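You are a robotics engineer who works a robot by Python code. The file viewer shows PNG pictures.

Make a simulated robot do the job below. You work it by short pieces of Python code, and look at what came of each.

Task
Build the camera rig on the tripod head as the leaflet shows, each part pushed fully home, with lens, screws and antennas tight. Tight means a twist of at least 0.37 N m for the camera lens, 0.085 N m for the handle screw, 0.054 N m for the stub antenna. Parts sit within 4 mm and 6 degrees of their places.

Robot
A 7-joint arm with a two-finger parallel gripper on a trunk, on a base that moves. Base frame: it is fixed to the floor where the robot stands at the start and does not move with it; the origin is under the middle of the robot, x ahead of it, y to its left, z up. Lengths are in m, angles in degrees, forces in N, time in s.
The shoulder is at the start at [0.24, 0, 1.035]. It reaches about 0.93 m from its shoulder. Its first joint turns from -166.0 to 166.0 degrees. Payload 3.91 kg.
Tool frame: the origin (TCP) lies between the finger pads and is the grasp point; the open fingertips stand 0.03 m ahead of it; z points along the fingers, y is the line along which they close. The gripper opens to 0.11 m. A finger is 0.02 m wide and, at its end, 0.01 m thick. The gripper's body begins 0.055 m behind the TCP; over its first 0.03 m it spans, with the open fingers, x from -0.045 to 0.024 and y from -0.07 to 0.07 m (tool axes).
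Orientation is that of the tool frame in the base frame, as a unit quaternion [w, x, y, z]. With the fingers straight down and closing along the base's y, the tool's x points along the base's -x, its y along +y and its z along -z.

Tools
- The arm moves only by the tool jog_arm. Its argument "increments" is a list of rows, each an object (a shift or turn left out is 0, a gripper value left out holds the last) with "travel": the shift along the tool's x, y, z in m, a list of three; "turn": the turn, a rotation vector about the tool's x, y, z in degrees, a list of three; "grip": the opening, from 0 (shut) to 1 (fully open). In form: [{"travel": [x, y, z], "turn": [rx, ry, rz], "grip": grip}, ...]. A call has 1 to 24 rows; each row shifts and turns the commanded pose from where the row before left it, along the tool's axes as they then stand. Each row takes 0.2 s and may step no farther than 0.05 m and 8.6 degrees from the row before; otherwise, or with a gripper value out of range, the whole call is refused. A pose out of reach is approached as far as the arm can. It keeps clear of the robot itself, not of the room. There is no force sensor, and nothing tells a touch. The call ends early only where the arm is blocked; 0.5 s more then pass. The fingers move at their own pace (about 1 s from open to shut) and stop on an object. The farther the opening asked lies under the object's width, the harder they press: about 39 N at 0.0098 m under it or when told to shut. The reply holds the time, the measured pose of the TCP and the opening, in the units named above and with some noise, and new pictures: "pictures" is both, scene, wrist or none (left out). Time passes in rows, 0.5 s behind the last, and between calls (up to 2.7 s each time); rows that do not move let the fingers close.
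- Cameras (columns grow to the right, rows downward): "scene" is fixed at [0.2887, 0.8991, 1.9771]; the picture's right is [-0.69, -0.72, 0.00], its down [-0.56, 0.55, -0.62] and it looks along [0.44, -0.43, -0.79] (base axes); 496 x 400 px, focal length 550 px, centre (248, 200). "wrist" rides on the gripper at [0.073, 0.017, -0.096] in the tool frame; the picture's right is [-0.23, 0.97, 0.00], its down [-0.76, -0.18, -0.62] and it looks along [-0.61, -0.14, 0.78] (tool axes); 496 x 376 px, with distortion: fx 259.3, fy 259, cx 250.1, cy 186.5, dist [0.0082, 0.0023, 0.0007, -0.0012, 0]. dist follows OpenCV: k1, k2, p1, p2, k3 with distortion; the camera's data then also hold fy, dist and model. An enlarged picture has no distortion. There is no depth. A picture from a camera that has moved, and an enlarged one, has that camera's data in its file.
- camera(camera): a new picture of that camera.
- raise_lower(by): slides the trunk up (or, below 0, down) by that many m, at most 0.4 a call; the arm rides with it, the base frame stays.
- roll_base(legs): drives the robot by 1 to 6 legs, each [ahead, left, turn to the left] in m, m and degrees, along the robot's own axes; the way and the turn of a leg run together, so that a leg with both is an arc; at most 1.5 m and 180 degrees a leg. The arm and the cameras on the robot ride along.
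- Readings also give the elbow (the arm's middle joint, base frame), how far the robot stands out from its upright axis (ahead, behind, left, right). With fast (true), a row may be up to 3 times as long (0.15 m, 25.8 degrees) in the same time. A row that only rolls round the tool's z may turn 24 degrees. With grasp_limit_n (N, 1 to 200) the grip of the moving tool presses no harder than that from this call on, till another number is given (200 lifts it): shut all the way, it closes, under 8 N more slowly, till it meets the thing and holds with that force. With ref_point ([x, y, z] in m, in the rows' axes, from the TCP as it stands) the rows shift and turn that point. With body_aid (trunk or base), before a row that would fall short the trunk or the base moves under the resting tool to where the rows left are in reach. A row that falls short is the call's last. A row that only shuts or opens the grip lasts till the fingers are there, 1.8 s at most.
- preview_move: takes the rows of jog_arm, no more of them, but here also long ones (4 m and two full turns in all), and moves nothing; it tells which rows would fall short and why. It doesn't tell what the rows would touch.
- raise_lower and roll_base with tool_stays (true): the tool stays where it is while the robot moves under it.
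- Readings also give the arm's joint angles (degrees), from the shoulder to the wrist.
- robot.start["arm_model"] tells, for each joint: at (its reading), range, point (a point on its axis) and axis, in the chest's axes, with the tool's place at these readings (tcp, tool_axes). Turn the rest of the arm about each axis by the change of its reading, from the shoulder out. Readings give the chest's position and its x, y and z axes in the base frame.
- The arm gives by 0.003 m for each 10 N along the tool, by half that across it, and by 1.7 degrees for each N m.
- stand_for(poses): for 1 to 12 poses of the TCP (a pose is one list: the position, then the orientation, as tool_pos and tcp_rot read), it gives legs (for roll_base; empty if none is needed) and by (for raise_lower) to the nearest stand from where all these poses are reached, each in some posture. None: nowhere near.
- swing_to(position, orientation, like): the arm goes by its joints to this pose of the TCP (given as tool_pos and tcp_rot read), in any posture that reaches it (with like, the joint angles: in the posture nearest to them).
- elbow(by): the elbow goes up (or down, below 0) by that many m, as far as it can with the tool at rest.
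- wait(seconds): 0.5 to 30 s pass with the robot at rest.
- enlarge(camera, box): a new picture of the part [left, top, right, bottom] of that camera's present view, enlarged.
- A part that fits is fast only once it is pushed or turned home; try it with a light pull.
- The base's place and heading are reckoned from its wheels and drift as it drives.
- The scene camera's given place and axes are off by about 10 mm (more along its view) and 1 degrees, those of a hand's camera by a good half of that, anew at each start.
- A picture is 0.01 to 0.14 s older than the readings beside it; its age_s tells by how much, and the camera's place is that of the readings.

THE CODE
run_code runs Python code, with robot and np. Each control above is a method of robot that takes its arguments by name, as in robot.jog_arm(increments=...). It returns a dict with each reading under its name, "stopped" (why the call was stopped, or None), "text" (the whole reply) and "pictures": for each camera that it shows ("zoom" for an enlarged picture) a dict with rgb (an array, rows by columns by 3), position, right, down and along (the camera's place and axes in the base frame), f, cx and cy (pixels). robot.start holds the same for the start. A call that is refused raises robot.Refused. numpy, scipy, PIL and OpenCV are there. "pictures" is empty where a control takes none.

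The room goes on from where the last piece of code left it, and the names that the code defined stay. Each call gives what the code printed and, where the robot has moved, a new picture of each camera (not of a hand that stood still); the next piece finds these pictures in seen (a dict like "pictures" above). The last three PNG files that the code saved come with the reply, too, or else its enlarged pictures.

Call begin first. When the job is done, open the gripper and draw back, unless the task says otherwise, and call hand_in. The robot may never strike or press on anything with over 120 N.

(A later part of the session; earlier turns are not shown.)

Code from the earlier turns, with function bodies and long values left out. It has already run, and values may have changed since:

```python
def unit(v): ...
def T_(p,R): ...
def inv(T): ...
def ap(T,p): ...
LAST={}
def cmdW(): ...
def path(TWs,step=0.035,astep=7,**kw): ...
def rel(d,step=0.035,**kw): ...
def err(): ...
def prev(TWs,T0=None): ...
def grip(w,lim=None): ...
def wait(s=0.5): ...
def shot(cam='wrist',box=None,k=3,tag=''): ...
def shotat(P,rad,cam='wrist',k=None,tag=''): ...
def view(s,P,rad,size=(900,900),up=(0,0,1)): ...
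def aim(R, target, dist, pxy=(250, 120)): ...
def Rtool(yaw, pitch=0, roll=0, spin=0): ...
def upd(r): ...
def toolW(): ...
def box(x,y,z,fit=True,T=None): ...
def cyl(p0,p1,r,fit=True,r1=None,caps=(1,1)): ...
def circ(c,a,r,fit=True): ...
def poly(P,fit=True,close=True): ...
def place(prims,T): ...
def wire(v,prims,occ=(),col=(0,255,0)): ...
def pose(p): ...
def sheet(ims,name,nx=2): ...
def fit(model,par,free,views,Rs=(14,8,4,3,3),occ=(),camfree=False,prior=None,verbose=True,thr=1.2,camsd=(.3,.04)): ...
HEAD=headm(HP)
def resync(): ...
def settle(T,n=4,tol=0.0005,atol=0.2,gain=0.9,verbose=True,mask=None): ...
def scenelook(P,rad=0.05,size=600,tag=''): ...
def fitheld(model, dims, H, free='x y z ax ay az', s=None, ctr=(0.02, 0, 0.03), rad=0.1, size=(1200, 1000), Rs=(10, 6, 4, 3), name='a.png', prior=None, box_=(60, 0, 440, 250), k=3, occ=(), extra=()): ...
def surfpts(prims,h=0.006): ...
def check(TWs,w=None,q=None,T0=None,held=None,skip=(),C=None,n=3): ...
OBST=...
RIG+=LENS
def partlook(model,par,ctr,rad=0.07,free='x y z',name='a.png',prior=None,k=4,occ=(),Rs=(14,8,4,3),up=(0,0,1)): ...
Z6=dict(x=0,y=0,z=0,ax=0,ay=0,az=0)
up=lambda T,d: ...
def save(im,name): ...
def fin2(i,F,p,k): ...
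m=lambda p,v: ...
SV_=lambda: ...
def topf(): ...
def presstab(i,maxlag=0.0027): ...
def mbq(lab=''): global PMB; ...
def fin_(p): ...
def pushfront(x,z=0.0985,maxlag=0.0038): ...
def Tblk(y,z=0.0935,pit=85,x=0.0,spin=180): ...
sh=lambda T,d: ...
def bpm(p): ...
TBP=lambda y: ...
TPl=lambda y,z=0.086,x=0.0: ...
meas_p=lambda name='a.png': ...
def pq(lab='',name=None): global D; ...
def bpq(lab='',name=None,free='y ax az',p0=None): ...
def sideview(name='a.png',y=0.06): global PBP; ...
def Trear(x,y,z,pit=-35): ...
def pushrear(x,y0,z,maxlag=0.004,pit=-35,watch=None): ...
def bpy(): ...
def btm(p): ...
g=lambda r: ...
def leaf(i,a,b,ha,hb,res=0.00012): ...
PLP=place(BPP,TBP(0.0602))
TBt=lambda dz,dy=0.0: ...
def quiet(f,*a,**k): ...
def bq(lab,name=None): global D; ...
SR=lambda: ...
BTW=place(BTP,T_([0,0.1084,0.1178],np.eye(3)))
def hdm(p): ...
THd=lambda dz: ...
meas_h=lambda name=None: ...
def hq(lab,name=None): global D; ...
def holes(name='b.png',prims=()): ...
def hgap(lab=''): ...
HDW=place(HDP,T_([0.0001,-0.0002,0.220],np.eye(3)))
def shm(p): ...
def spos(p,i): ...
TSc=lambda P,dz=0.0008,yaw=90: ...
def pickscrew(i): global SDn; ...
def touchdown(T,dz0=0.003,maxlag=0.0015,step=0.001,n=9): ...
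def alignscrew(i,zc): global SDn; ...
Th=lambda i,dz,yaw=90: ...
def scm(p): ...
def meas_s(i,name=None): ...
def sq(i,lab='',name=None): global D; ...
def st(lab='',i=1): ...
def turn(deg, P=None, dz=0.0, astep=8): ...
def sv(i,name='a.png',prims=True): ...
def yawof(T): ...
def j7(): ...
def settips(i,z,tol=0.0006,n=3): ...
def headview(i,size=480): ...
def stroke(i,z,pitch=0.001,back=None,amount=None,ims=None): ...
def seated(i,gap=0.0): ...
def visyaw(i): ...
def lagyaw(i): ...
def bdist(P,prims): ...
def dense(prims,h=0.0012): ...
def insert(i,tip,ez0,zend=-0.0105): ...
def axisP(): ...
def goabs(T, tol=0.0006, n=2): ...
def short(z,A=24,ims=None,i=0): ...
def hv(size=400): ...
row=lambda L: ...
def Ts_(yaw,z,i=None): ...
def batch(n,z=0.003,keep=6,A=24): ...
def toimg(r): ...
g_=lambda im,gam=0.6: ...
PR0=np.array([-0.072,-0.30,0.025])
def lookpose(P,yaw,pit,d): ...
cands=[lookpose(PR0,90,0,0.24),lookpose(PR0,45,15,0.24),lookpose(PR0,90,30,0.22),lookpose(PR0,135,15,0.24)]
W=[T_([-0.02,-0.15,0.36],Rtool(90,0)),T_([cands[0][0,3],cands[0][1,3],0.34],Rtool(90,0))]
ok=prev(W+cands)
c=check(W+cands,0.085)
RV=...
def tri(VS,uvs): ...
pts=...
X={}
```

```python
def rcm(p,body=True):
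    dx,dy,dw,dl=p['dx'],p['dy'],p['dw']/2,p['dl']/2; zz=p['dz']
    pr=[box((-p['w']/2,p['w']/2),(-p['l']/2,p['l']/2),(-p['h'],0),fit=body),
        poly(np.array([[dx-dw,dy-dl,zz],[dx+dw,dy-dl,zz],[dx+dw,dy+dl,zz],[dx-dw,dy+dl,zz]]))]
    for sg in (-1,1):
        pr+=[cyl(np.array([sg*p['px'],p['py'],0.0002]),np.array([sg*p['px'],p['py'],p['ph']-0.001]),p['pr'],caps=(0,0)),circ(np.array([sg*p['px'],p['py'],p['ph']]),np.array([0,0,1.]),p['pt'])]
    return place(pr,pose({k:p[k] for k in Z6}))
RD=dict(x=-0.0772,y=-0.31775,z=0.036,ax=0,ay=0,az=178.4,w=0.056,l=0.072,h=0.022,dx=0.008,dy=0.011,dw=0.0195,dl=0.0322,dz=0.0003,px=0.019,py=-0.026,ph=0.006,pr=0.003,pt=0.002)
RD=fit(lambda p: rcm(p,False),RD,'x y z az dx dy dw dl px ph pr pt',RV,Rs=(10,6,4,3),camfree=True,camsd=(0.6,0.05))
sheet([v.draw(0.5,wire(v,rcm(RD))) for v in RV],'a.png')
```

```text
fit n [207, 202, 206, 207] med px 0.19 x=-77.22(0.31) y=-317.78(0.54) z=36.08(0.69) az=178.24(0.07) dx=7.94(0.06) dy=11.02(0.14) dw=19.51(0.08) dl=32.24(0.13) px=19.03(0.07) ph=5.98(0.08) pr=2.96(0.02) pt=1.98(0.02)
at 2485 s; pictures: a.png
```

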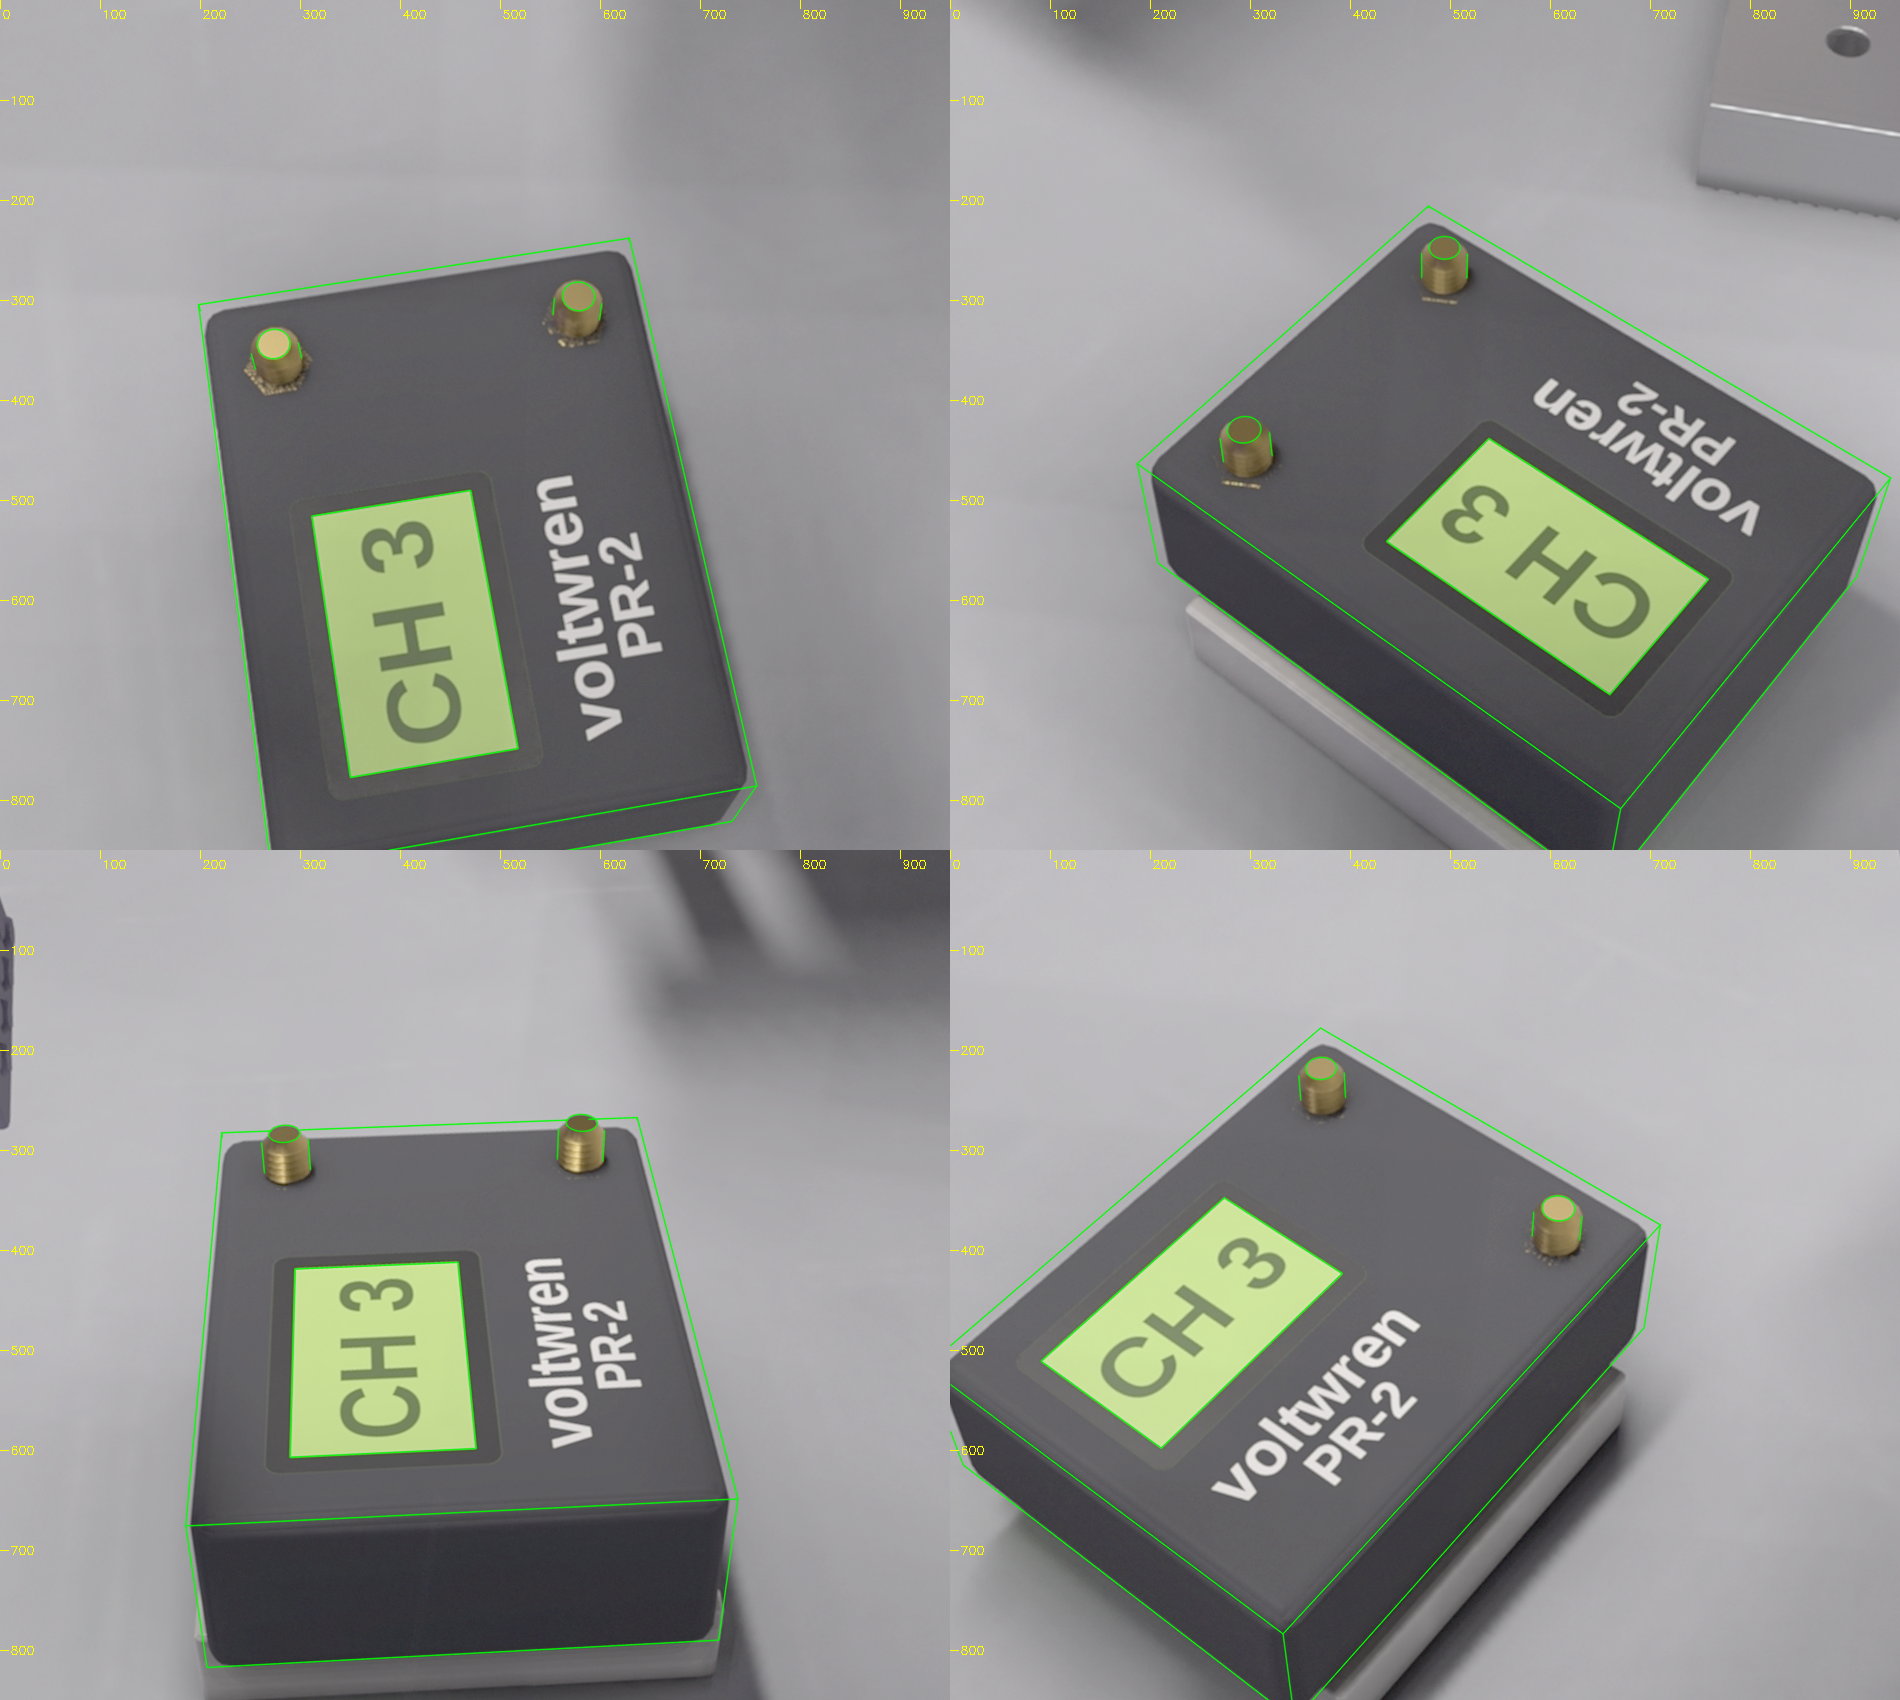

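```python
RCD={k:v for k,v in RD.items() if k not in Z6}
RCP=rcm(dict(RCD,x=0,y=0,z=0,ax=0,ay=0,az=0)); FOOTR=[box((-0.0095,0.0095),(-0.011,0.011),(-0.028,-0.022),fit=False)]
OBST['receiver']=rcm(RD)[:1]+place([box((-0.03,0.03),(-0.038,0.038),(-0.036,-0.028))],pose({k:RD[k] for k in Z6}))
TG=T_([RD['x'],RD['y'],0.0175+0.03],Rtool(RD['az']-90,0))
HR=inv(TG)@pose({k:RD[k] for k in Z6}); print(HR.round(4))
TF=T_([0,0.045,0.292+0.022],np.eye(3))@inv(HR); print(TF.round(4))
W=[up(TG,0.08),TG]
print(prev(W)); print(check(W,0.08))
W2=[up(TG,0.05),up(TG,0.33)]+[T_([-0.07+0.07*k/4,-0.31+0.355*k/4,0.38],Rtool(88-178*k/4,0)) for k in range(1,5)]+[up(TF,0.03),TF]
print(prev(W+W2)); print(check(W+W2,0.056,held=surfpts(place(RCP[:1]+FOOTR,HR)),skip=('receiver',)))
```

```text
[[-0.      1.      0.      0.    ]
 [ 1.      0.      0.      0.    ]
 [ 0.      0.     -1.      0.0114]
 [ 0.      0.      0.      1.    ]]
[[-0.      1.      0.      0.    ]
 [ 1.      0.      0.      0.045 ]
 [ 0.      0.     -1.      0.3254]
 [ 0.      0.      0.      1.    ]]
every row is in reach
  -> [-0.077 -0.318  0.128] [86, 84, -96, 117, 82, -88, -57] margin 21 | body-matte 49; arm-matte 56; fingers-receiver 63
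  -> [-0.077 -0.318  0.048] [85, 78, -104, 114, 74, -82, -58] margin 29 | fingers-receiver 12; fingers-table 18; fingers-screws 37
0.011999999999999993
every row is in reach
  -> [-0.077 -0.318  0.128] [86, 84, -96, 117, 82, -88, -57] margin 21 | body-matte 49; arm-matte 56; held-matte 57
  -> [-0.077 -0.318  0.048] [85, 78, -104, 114, 74, -82, -58] margin 29 | held-table 8; fingers-table 18; arm-matte 41
  -> [-0.077 -0.318  0.098] [86, 82, -99, 116, 79, -86, -57] margin 29 | held-table 25; fingers-table 34; arm-matte 45
  -> [-0.077 -0.318  0.378] [83, 102, -69, 110, 109, -105, -57] margin 10 | body-matte 48; arm-matte 54; held-matte 60
  -> [-0.053 -0.221  0.38 ] [74, 111, -74, 112, 116, -96, -2] margin 11 | arm-matte 229; arm-lens 277; arm-handle 282
  -> [-0.035 -0.132  0.38 ] [64, 121, -81, 111, 123, -87, 49] margin 3 | arm-matte 223; arm-handle 225; arm-screw1 252
  -> [-0.018 -0.044  0.38 ] [50, 132, -91, 106, 131, -79, 97] margin -8 | held-handle 62; fingers-handle 67; arm-handle 190
  -> [0.    0.045 0.38 ] [31, 138, -105, 98, 138, -75, 143] margin -14 | held-handle 49; fingers-handle 58; arm-handle 178
  -> [0.    0.045 0.355] [31, 137, -106, 100, 136, -72, 144] margin -13 | held-handle 24; fingers-handle 37; held-body 92
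  -> [0.    0.045 0.325] [30, 135, -109, 102, 134, -69, 145] margin -12 | held-handle -3; fingers-handle 15; held-screw0 60
-0.0026887985262627825
at 2485 s; pictures: scene, wrist
```

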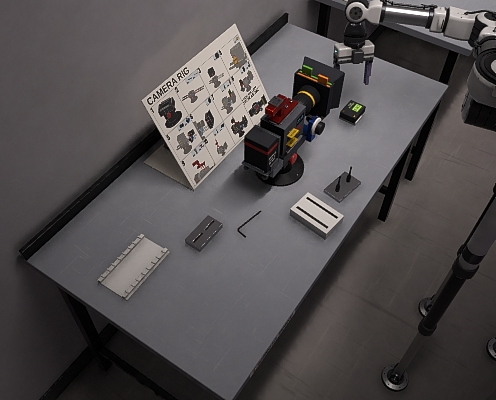

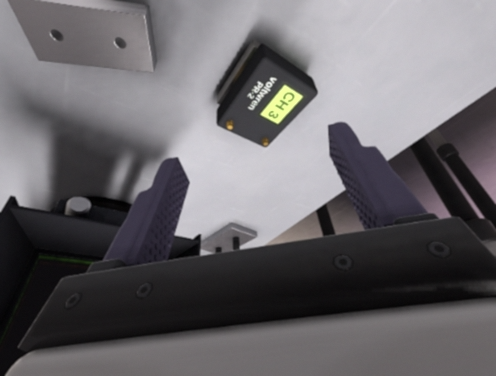

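```python
grip(0.08); path([up(TG,0.09)]); path([up(TG,0.035)]); wait(0.5); resync()
RDn=partlook(lambda p: rcm(p,False),RD,[RD['x'],RD['y'],0.03],0.06,free='x y z az',k=4,prior={'x':1,'y':1,'z':0.5})
TG=T_([RDn['x'],RDn['y'],RDn['z']-0.0185+0.03],Rtool(RDn['az']-90,0))
path([up(TG,0.01),TG],0.008); wait(0.5); settle(TG,2,0.0007,0.3)
RDn=partlook(lambda p: rcm(p,False),RDn,[RD['x'],RD['y'],0.03],0.06,free='x y z az',k=4,prior={'x':1,'y':1,'z':0.5})
print((inv(toolW())@pose({k:RDn[k] for k in Z6})).round(4))
```

```text
fit n [205] med px 0.23 x=-77.02(0.03) y=-317.98(0.09) z=35.81(0.14) az=178.28(0.06)
settled 0 [ 0.13 -0.25 -0.45] [ 0.22  0.02 -0.02]
fit n [197] med px 0.37 x=-77.02(0.04) y=-317.69(0.09) z=35.90(0.12) az=178.32(0.07)
[[ 0.0005  1.      0.0038 -0.0001]
 [ 1.     -0.0005 -0.0005 -0.0001]
 [-0.0005  0.0038 -1.      0.0119]
 [ 0.      0.      0.      1.    ]]
at 2492 s; pictures: scene, wrist, a.png
```

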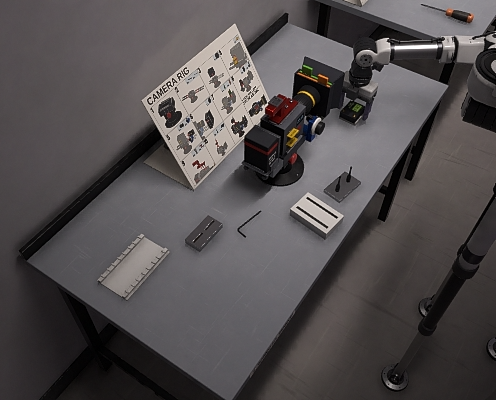

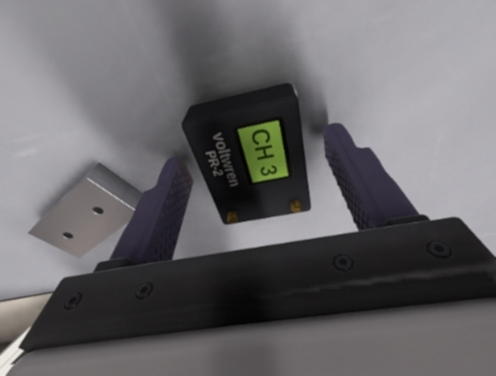

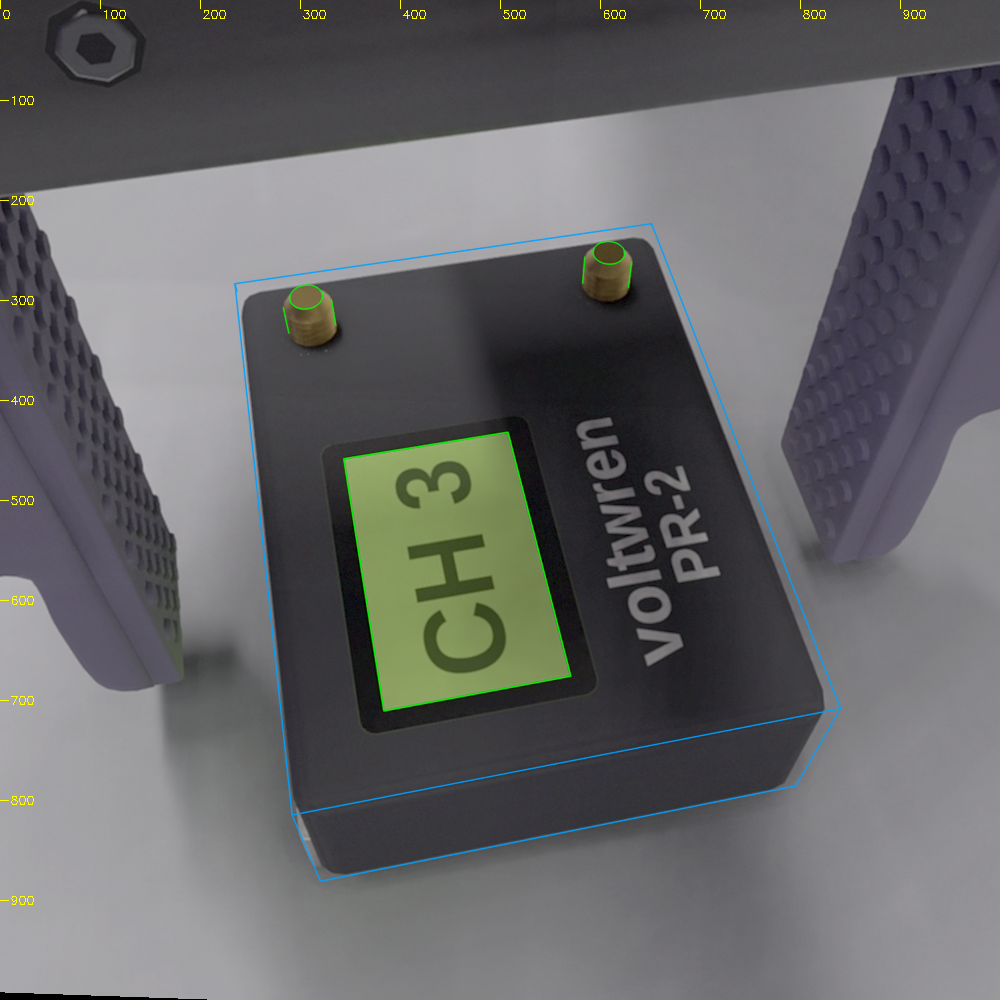

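```python
HR=inv(toolW())@pose({k:RDn[k] for k in Z6})
grip(0.061); grip(0.04,200); wait(0.5); print('w',LAST['gripper_width'],err())
for k in range(4): rel([0,0,0.003],0.003); print(err()[0].round(1))
rel([0,0,0.03],0.01); wait(0.5)
HR=fitheld(lambda p: rcm(p,False),RCD,HR,free='x y z ax ay az',ctr=(0,0,0.02),rad=0.06,size=(1000,1000),box_=(150,60,370,250),k=4,prior=dict(ax=1,ay=1,az=1,x=1,y=1,z=1))
print(HR.round(4), LAST['gripper_width'])
vs=scenelook((-0.077,-0.318,0.04),0.075,900); save(vs.draw(0.5),'b.png')
```

```text
w 0.0554 (array([-0.1079,  0.0842,  0.4039]), array([-0.2167,  0.0492, -0.0016]))
[-0.   0.  -0.2]
[-0.  -0.1 -0.7]
[-0.1 -1.  -0. ]
[-0.4 -0.3  1.4]
fit n [196] med px 0.26 x=0.13(0.04) y=-0.10(0.15) z=-0.17(0.23) ax=-0.10(0.26) ay=0.16(0.20) az=-0.05(0.10)
[[-0.0003  1.      0.0055 -0.0002]
 [ 1.      0.0003  0.0023  0.    ]
 [ 0.0023  0.0055 -1.      0.012 ]
 [ 0.      0.      0.      1.    ]] 0.0554
at 2497 s; pictures: scene, wrist, a.png, b.png
```

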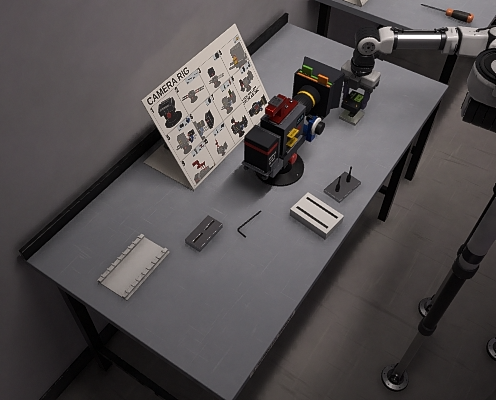

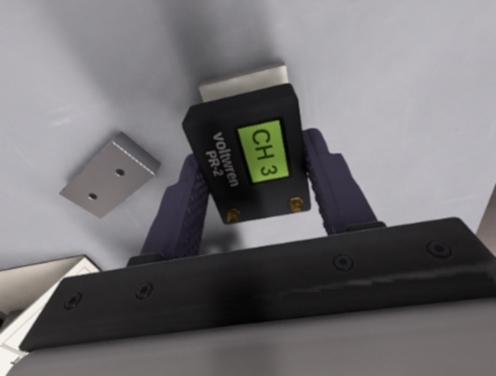

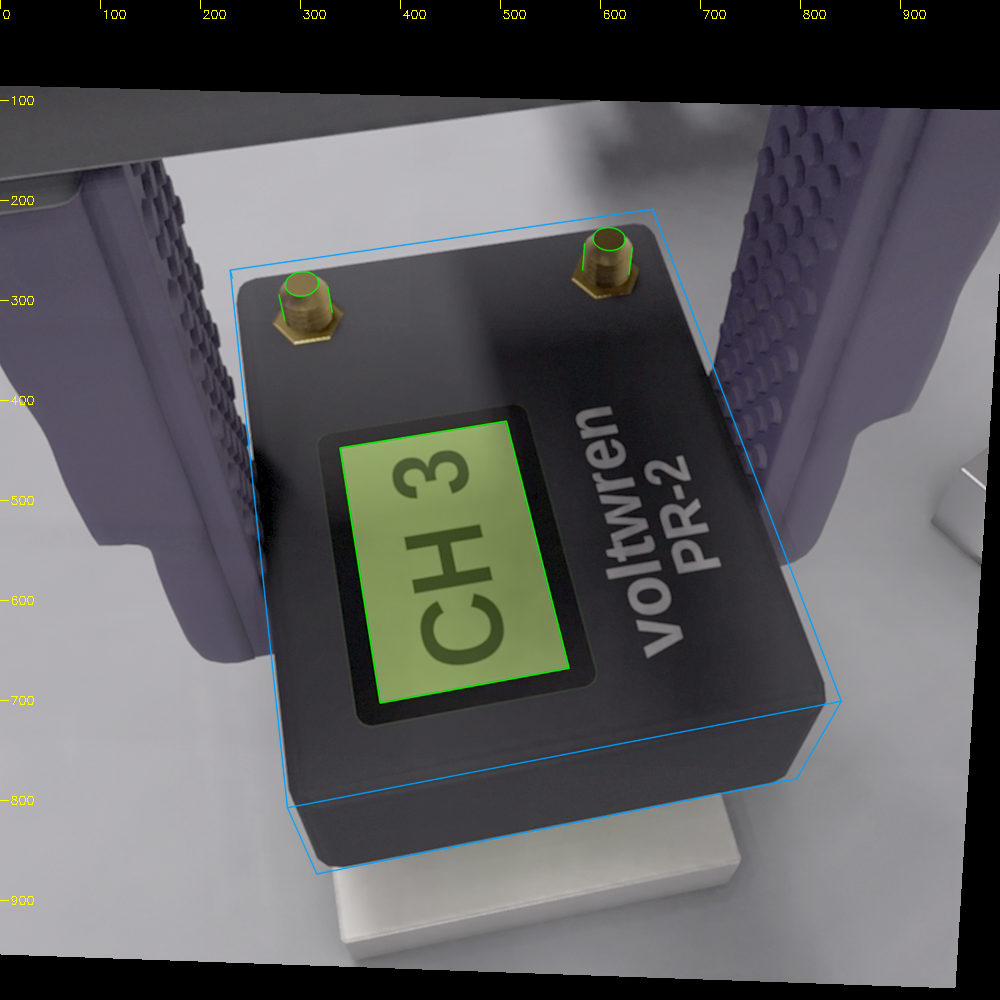

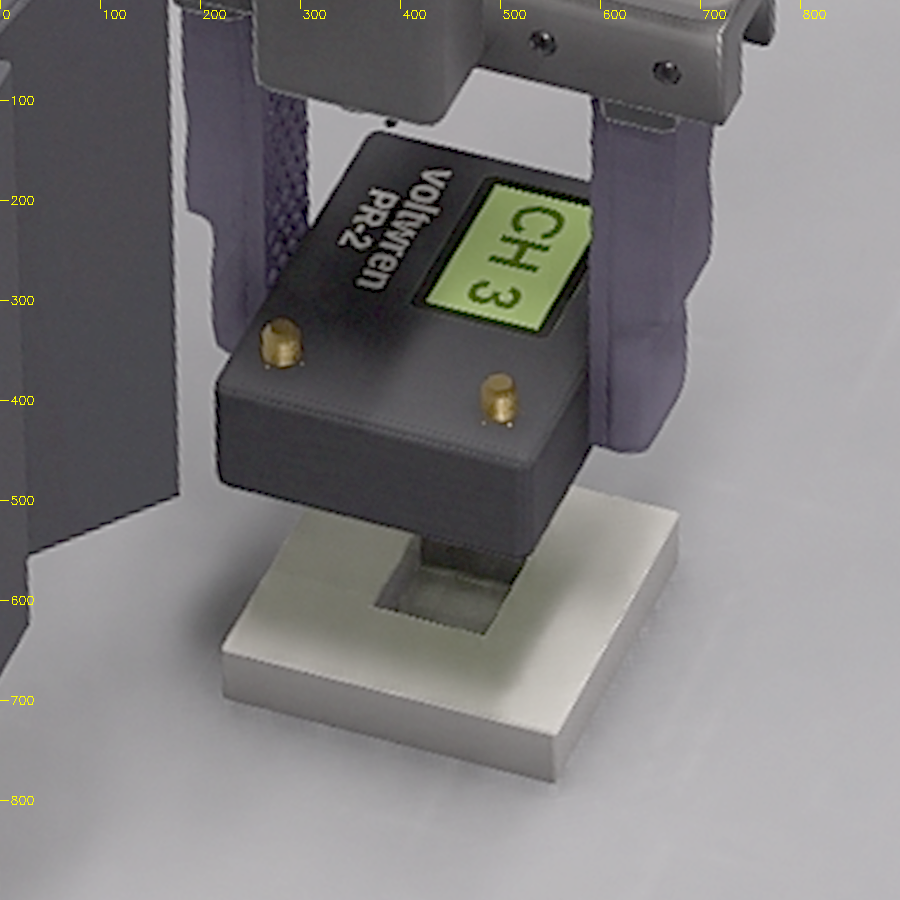

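```python
cs=np.array(vs.s['position']) if 'position' in vs.s else None
print(vs.s.keys()); 
d=unit(np.array(vs.onz(450,450,1.0)).ravel()-np.array(vs.onz(450,450,0.0)).ravel()); print('dir to cam',d)
path([up(cmdW(),0.10),T_([-0.077,-0.318,0.36],cmdW()[:3,:3])]); wait(0.5)
print(LAST['joint angles'])
HELD=surfpts(place(RCP[:1]+FOOTR,HR))
for pit in (45,60,70):
    W=[T_([-0.077-0.02*k/4,-0.318+0.17*k/4,0.36+0.03*k/4],Rtool(88+22*k/4,pit*k/4)) for k in range(1,5)]
    print(pit,W[-1][:3,2].round(2),prev(W)); print(check(W,0.056,held=HELD))
```

```text
dict_keys(['cam', 'tiles', 'tool', 'given', 'WB', 'tag', 'J', 'w', 'chest', 'id', 'cmd'])
dir to cam [-0.2494  0.7122  0.6562]
[84.7, 105.0, -72.0, 110.2, 110.5, -101.1, -58.7]
45 [-0.24  0.66 -0.71] every row is in reach
  -> [-0.082 -0.276  0.368] [84, 101, -69, 111, 118, -100, -60] margin 14 | arm-matte 231; arm-lens 295; arm-body 331
  -> [-0.087 -0.233  0.375] [81, 97, -67, 111, 126, -99, -60] margin 15 | arm-matte 226; arm-lens 287; arm-body 319
  -> [-0.092 -0.19   0.382] [78, 93, -66, 111, 133, -97, -61] margin 17 | arm-matte 216; arm-lens 273; arm-handle 301
  -> [-0.097 -0.148  0.39 ] [73, 88, -65, 110, 140, -95, -61] margin 19 | arm-matte 204; arm-lens 255; arm-handle 276
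0.20376391260949916
60 [-0.3   0.81 -0.5 ] every row is in reach
  -> [-0.082 -0.276  0.368] [84, 99, -68, 110, 120, -100, -60] margin 14 | arm-matte 231; arm-lens 297; arm-body 335
  -> [-0.087 -0.233  0.375] [82, 93, -66, 109, 129, -98, -62] margin 16 | arm-matte 222; arm-lens 286; arm-body 323
  -> [-0.092 -0.19   0.382] [78, 87, -66, 109, 138, -96, -62] margin 17 | arm-matte 204; arm-lens 265; arm-body 301
  -> [-0.097 -0.148  0.39 ] [74, 81, -66, 108, 146, -93, -62] margin 18 | arm-matte 178; arm-lens 234; arm-table 265
0.17828507688415873
70 [-0.32  0.88 -0.34] every row is in reach
  -> [-0.082 -0.276  0.368] [84, 98, -68, 109, 121, -99, -61] margin 14 | arm-matte 232; arm-lens 298; arm-body 337
  -> [-0.087 -0.233  0.375] [82, 91, -66, 108, 132, -98, -62] margin 16 | arm-matte 219; arm-lens 285; arm-body 325
  -> [-0.092 -0.19   0.382] [78, 84, -66, 107, 142, -95, -63] margin 18 | arm-matte 194; arm-lens 257; arm-table 287
  -> [-0.097 -0.148  0.39 ] [74, 76, -67, 108, 151, -92, -63] margin 13 | arm-matte 159; arm-lens 218; arm-table 234
0.15919792567339902
at 2500 s; pictures: scene, wrist
```

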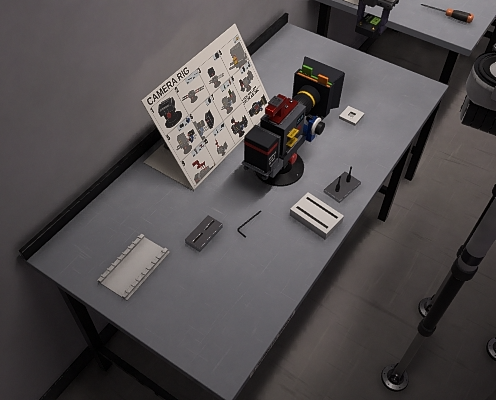

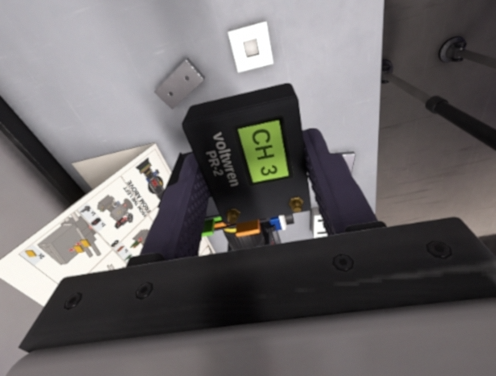

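```python
UV=[]
W=[T_([-0.077-0.02*k/4,-0.318+0.17*k/4,0.36+0.03*k/4],Rtool(88+22*k/4,45*k/4)) for k in range(1,5)]
path(W); wait(0.5); wait(0.5)
def under():
    P=toolW()@HR; v=scenelook(ap(P,[0,0,-0.02]),0.05,900); UV.append((v,P)); return v.draw(0.45,wire(v,place(RCP+FOOTR,P)))
i1=under()
path([T_([-0.097,-0.148,0.39],Rtool(110,72))]); wait(0.5); wait(0.5); i2=under()
sheet([i1,i2],'a.png'); sheet([v.draw(0.4) for v,P in UV],'b.png')
```

```text
at 2505 s; pictures: scene, wrist, a.png, b.png
```

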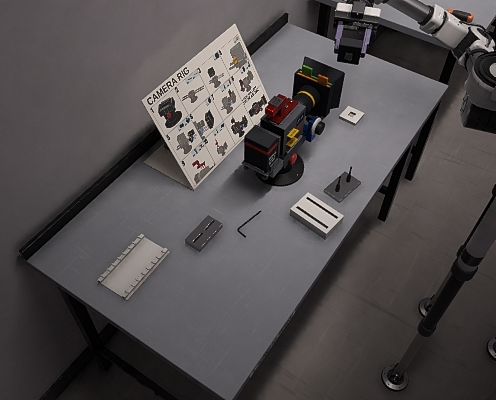

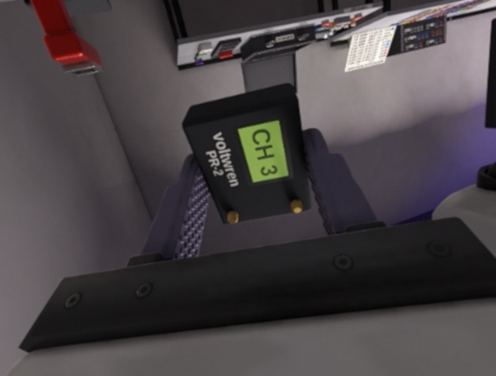

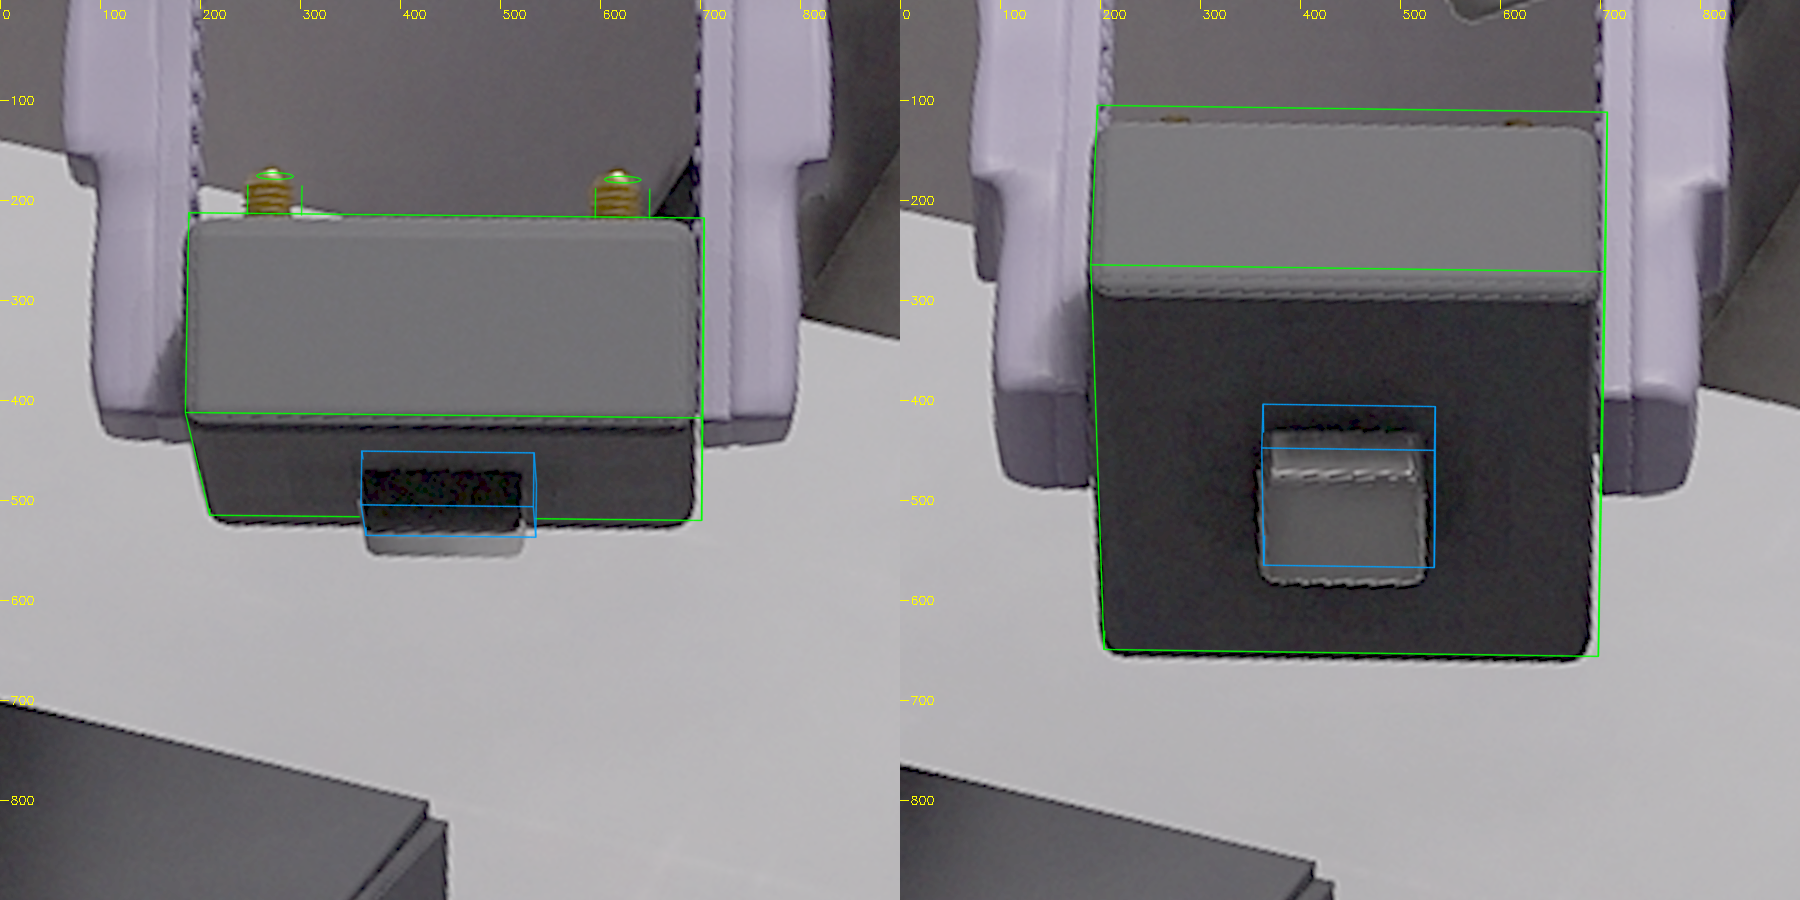

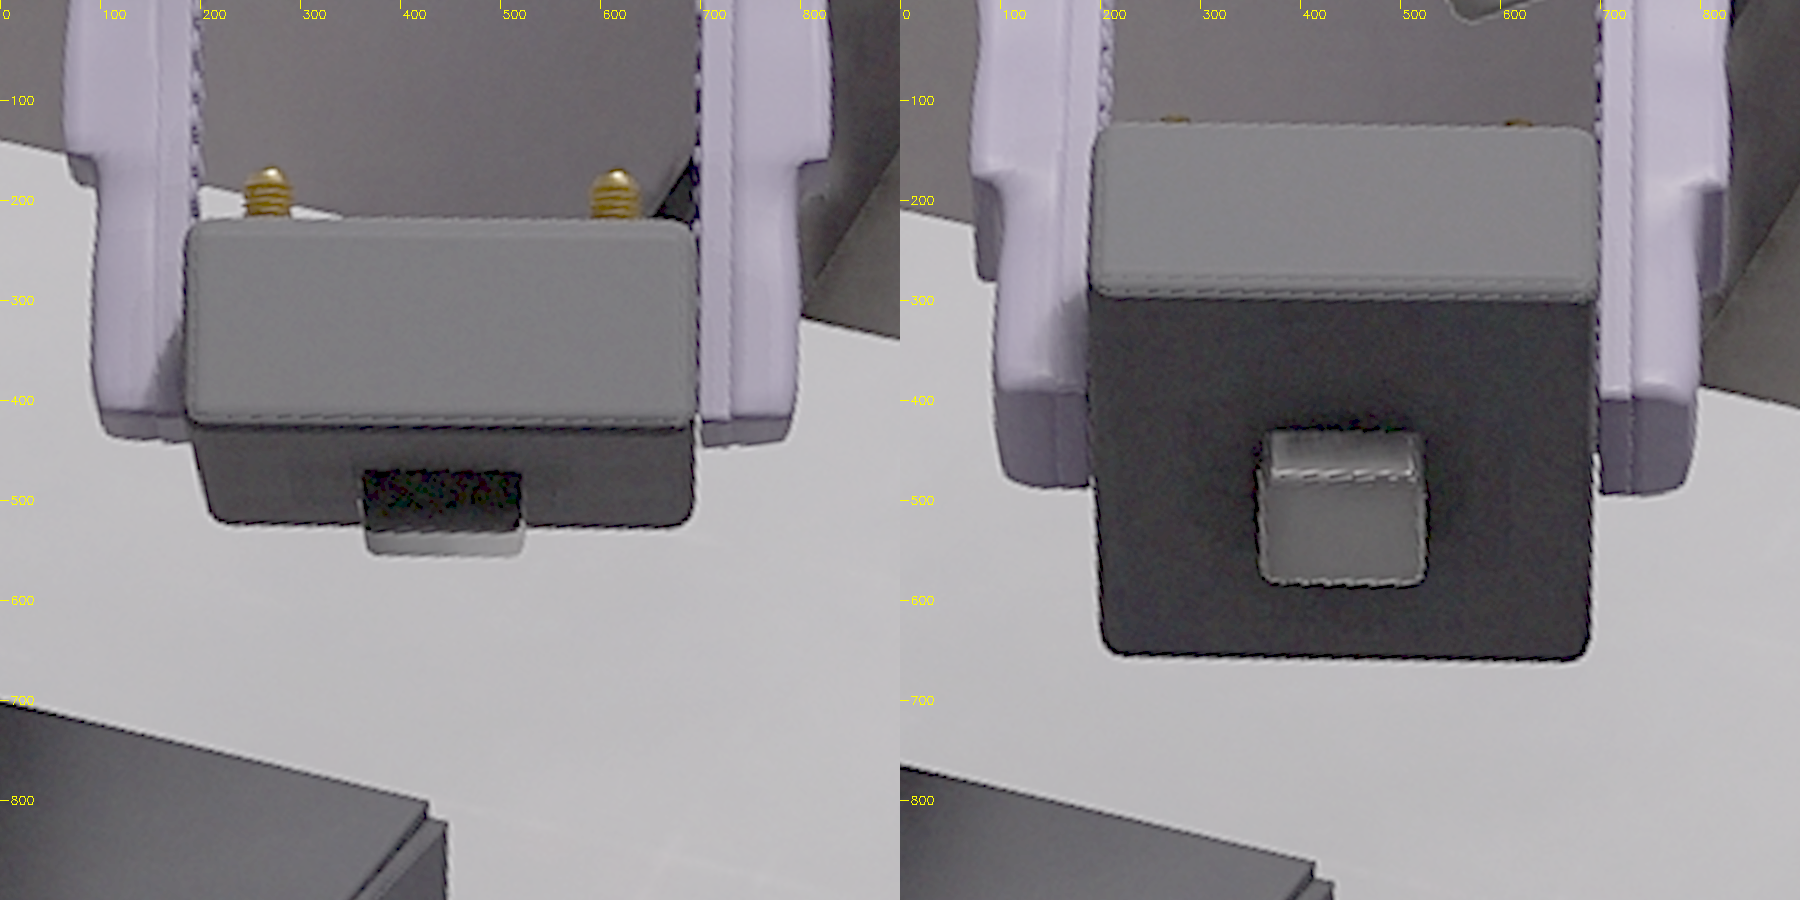

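```python
RCD['h']=0.024; RCP=rcm(dict(RCD,x=0,y=0,z=0,ax=0,ay=0,az=0),False); FOOTR=[box((-0.009,0.009),(-0.010,0.010),(-0.0305,-0.024),fit=False)]
HELD=surfpts(place(RCP[:1]+FOOTR,HR))
path([T_([-0.097,-0.148,0.39],Rtool(110,45)),T_([-0.09,-0.148,0.385],Rtool(100,20)),T_([-0.08,-0.148,0.38],Rtool(90,0))]); wait(0.5)
import re
src=open('lib0.py').read()+''.join(open('lib%d.py'%i).read() for i in range(1,9))
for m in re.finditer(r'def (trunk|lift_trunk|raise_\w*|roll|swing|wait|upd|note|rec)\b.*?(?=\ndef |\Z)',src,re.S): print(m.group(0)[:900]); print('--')
print([m.start() for m in re.finditer('raise_lower',src)])
```

```text
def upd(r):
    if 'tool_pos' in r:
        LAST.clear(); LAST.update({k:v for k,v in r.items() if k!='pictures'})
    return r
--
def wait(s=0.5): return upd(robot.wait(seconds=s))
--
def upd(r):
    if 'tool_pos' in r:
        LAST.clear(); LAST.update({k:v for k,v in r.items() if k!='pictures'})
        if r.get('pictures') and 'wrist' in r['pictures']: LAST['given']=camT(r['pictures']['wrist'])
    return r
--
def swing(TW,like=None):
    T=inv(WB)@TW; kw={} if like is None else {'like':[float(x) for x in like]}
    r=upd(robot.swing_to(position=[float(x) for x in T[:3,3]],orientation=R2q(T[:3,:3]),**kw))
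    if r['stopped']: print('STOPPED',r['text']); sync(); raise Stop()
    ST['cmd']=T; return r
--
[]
at 2509 s; pictures: scene, wrist
```

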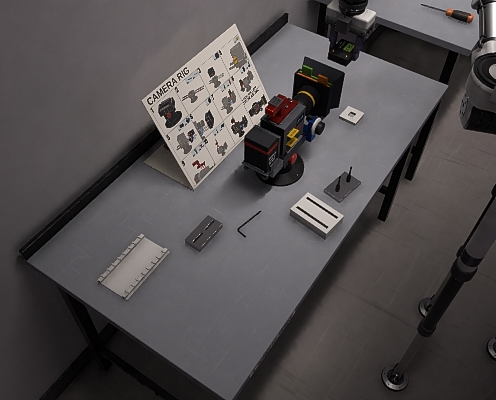

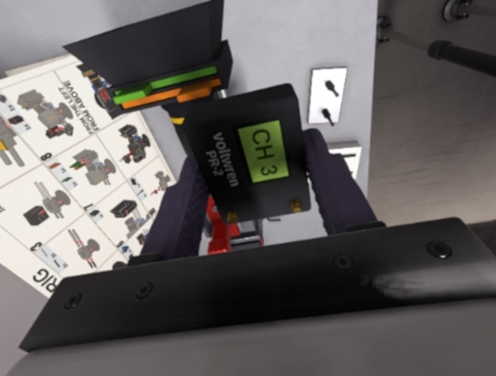

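```python
print(LAST['text'][:900])
M0=toolW().copy(); r=upd(robot.raise_lower(by=0.10,tool_stays=True)); print(r['text'][:900]); wait(0.5); wait(0.5)
print((toolW()[:3,3]-M0[:3,3])*1e3); resync(); wait(0.5); print(err())
TF=T_([0,0.045,0.292+0.024],np.eye(3))@inv(HR)
W2=[T_([-0.08+0.08*k/4,-0.148+0.193*k/4,0.385],Rtool(90-180*k/4,0)) for k in range(1,5)]+[up(TF,0.035)]
print(prev(W2+[TF])); print(check(W2+[TF],0.056,held=HELD))
```

```text
t: 2508.8
tool_pos: [0.9583, -0.1195, 1.13]
tcp_rot: [0.0, 0.773, -0.635, 0.003]
gripper_width: 0.0554
joint angles: [69.2, 112.1, -69.2, 117.8, 119.1, -96.6, -35.6]
elbow: [0.7814, -0.4289, 1.2764]
trunk travel left (down, up): [-0.646, 0.037]
robot x, y, heading: [0.3454, -0.2124, 10.8]
stands out: [0.676, 0.34, 0.34, 0.369]
chest position: [0.4828, -0.1873, 1.1285]
chest axes: [[0.9817, 0.1906, -0.0001], [-0.1906, 0.9817, 0.0], [0.0001, 0.0, 1.0]]
t: 2509.9
tool_pos: [0.9589, -0.1185, 1.1303]
tcp_rot: [0.0, 0.773, -0.635, 0.003]
gripper_width: 0.0554
joint angles: [69.0, 109.3, -72.8, 121.0, 115.1, -94.0, -34.4]
elbow: [0.7875, -0.4342, 1.293]
out of reach, approached as far as the arm can: row 1
trunk travel left (down, up): [-0.682, 0.0]
robot x, y, heading: [0.3454, -0.2124, 10.8]
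stands out: [0.676, 0.34, 0.34, 0.374]
chest position: [0.4824, -0.1859, 1.1657]
chest axes: [[0.9817, 0.1906, -0.0001], [-0.1906, 0.9817, 0.0], [0.0001, 0.0, 1.0]]
[0.4165 0.5823 0.2386]
(array([-0.1305, -0.2306,  0.0171]), array([ 0.0064,  0.0054, -0.0138]))
every row is in reach
  -> [-0.06  -0.1    0.385] [61, 115, -77, 117, 118, -89, 13] margin 9 | arm-handle 217; arm-matte 226; arm-screw1 253
  -> [-0.04  -0.051  0.385] [53, 124, -85, 112, 124, -81, 57] margin 0 | held-handle 71; arm-handle 198; arm-matte 236
  -> [-0.02  -0.003  0.385] [43, 133, -95, 106, 131, -75, 100] margin -9 | held-handle 55; fingers-handle 63; arm-handle 186
  -> [0.    0.045 0.385] [30, 138, -108, 99, 138, -71, 143] margin -14 | held-handle 51; fingers-handle 63; arm-handle 183
  -> [-0.     0.045  0.363] [30, 137, -109, 101, 136, -69, 144] margin -14 | held-handle 29; fingers-handle 44; arm-handle 161
  -> [-0.     0.045  0.328] [28, 135, -112, 103, 133, -65, 145] margin -12 | held-handle -3; fingers-handle 16; held-screw0 60
-0.0028084735674158492
at 2512 s; pictures: scene, wrist
```

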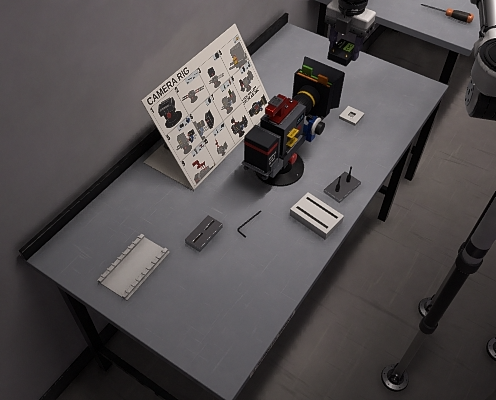

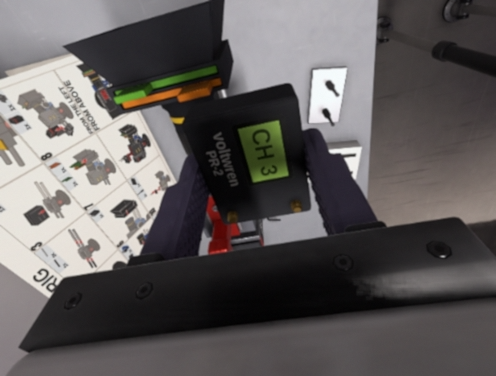

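```python
for T in W2:
    path([T]); print(np.round(LAST['joint angles']).astype(int).tolist(), err()[0].round(1))
wait(0.5); wait(0.5)
HR=fitheld(lambda p: rcm(p,False),RCD,HR,free='x y z ax ay az',ctr=(0,0,0.02),rad=0.06,size=(1000,1000),box_=(150,60,370,250),k=4,prior=dict(ax=.3,ay=.3,az=.3,x=.3,y=.3,z=.3),name=None)
print(HR.round(4))
HRC=place(RCP+FOOTR,HR)
RIGP=HDW+HEAD+RIG+BTW+PLP
s=shot('wrist',box=[100,0,400,250],k=4); vw=view(s,(0,0.075,0.28),0.085,(1000,900)); vs=scenelook((0,0.045,0.30),0.085,900)
sheet([v.draw(0.5,wire(v,RIGP+place(HRC,toolW()))) for v in (vw,vs)],'a.png')
```

```text
[60, 110, -75, 117, 115, -94, 15] [ 0.4 -0.8  0.5]
[51, 111, -77, 112, 114, -93, 64] [-0.4 -0.3 -1.2]
[42, 112, -80, 106, 114, -93, 112] [0.8 1.  0.4]
[33, 111, -82, 99, 112, -94, 158] [-0.4 -0.6  0.8]
[34, 110, -83, 101, 110, -92, 159] [-0.7 -2.1  1.1]
fit n [191] med px 0.23 x=0.00(0.03) y=0.02(0.10) z=-0.02(0.15) ax=0.08(0.18) ay=-0.10(0.15) az=0.03(0.07)
[[ 0.0001  1.      0.0041 -0.0002]
 [ 1.     -0.0001  0.0006  0.    ]
 [ 0.0006  0.0041 -1.      0.0121]
 [ 0.      0.      0.      1.    ]]
at 2522 s; pictures: scene, wrist, a.png
```

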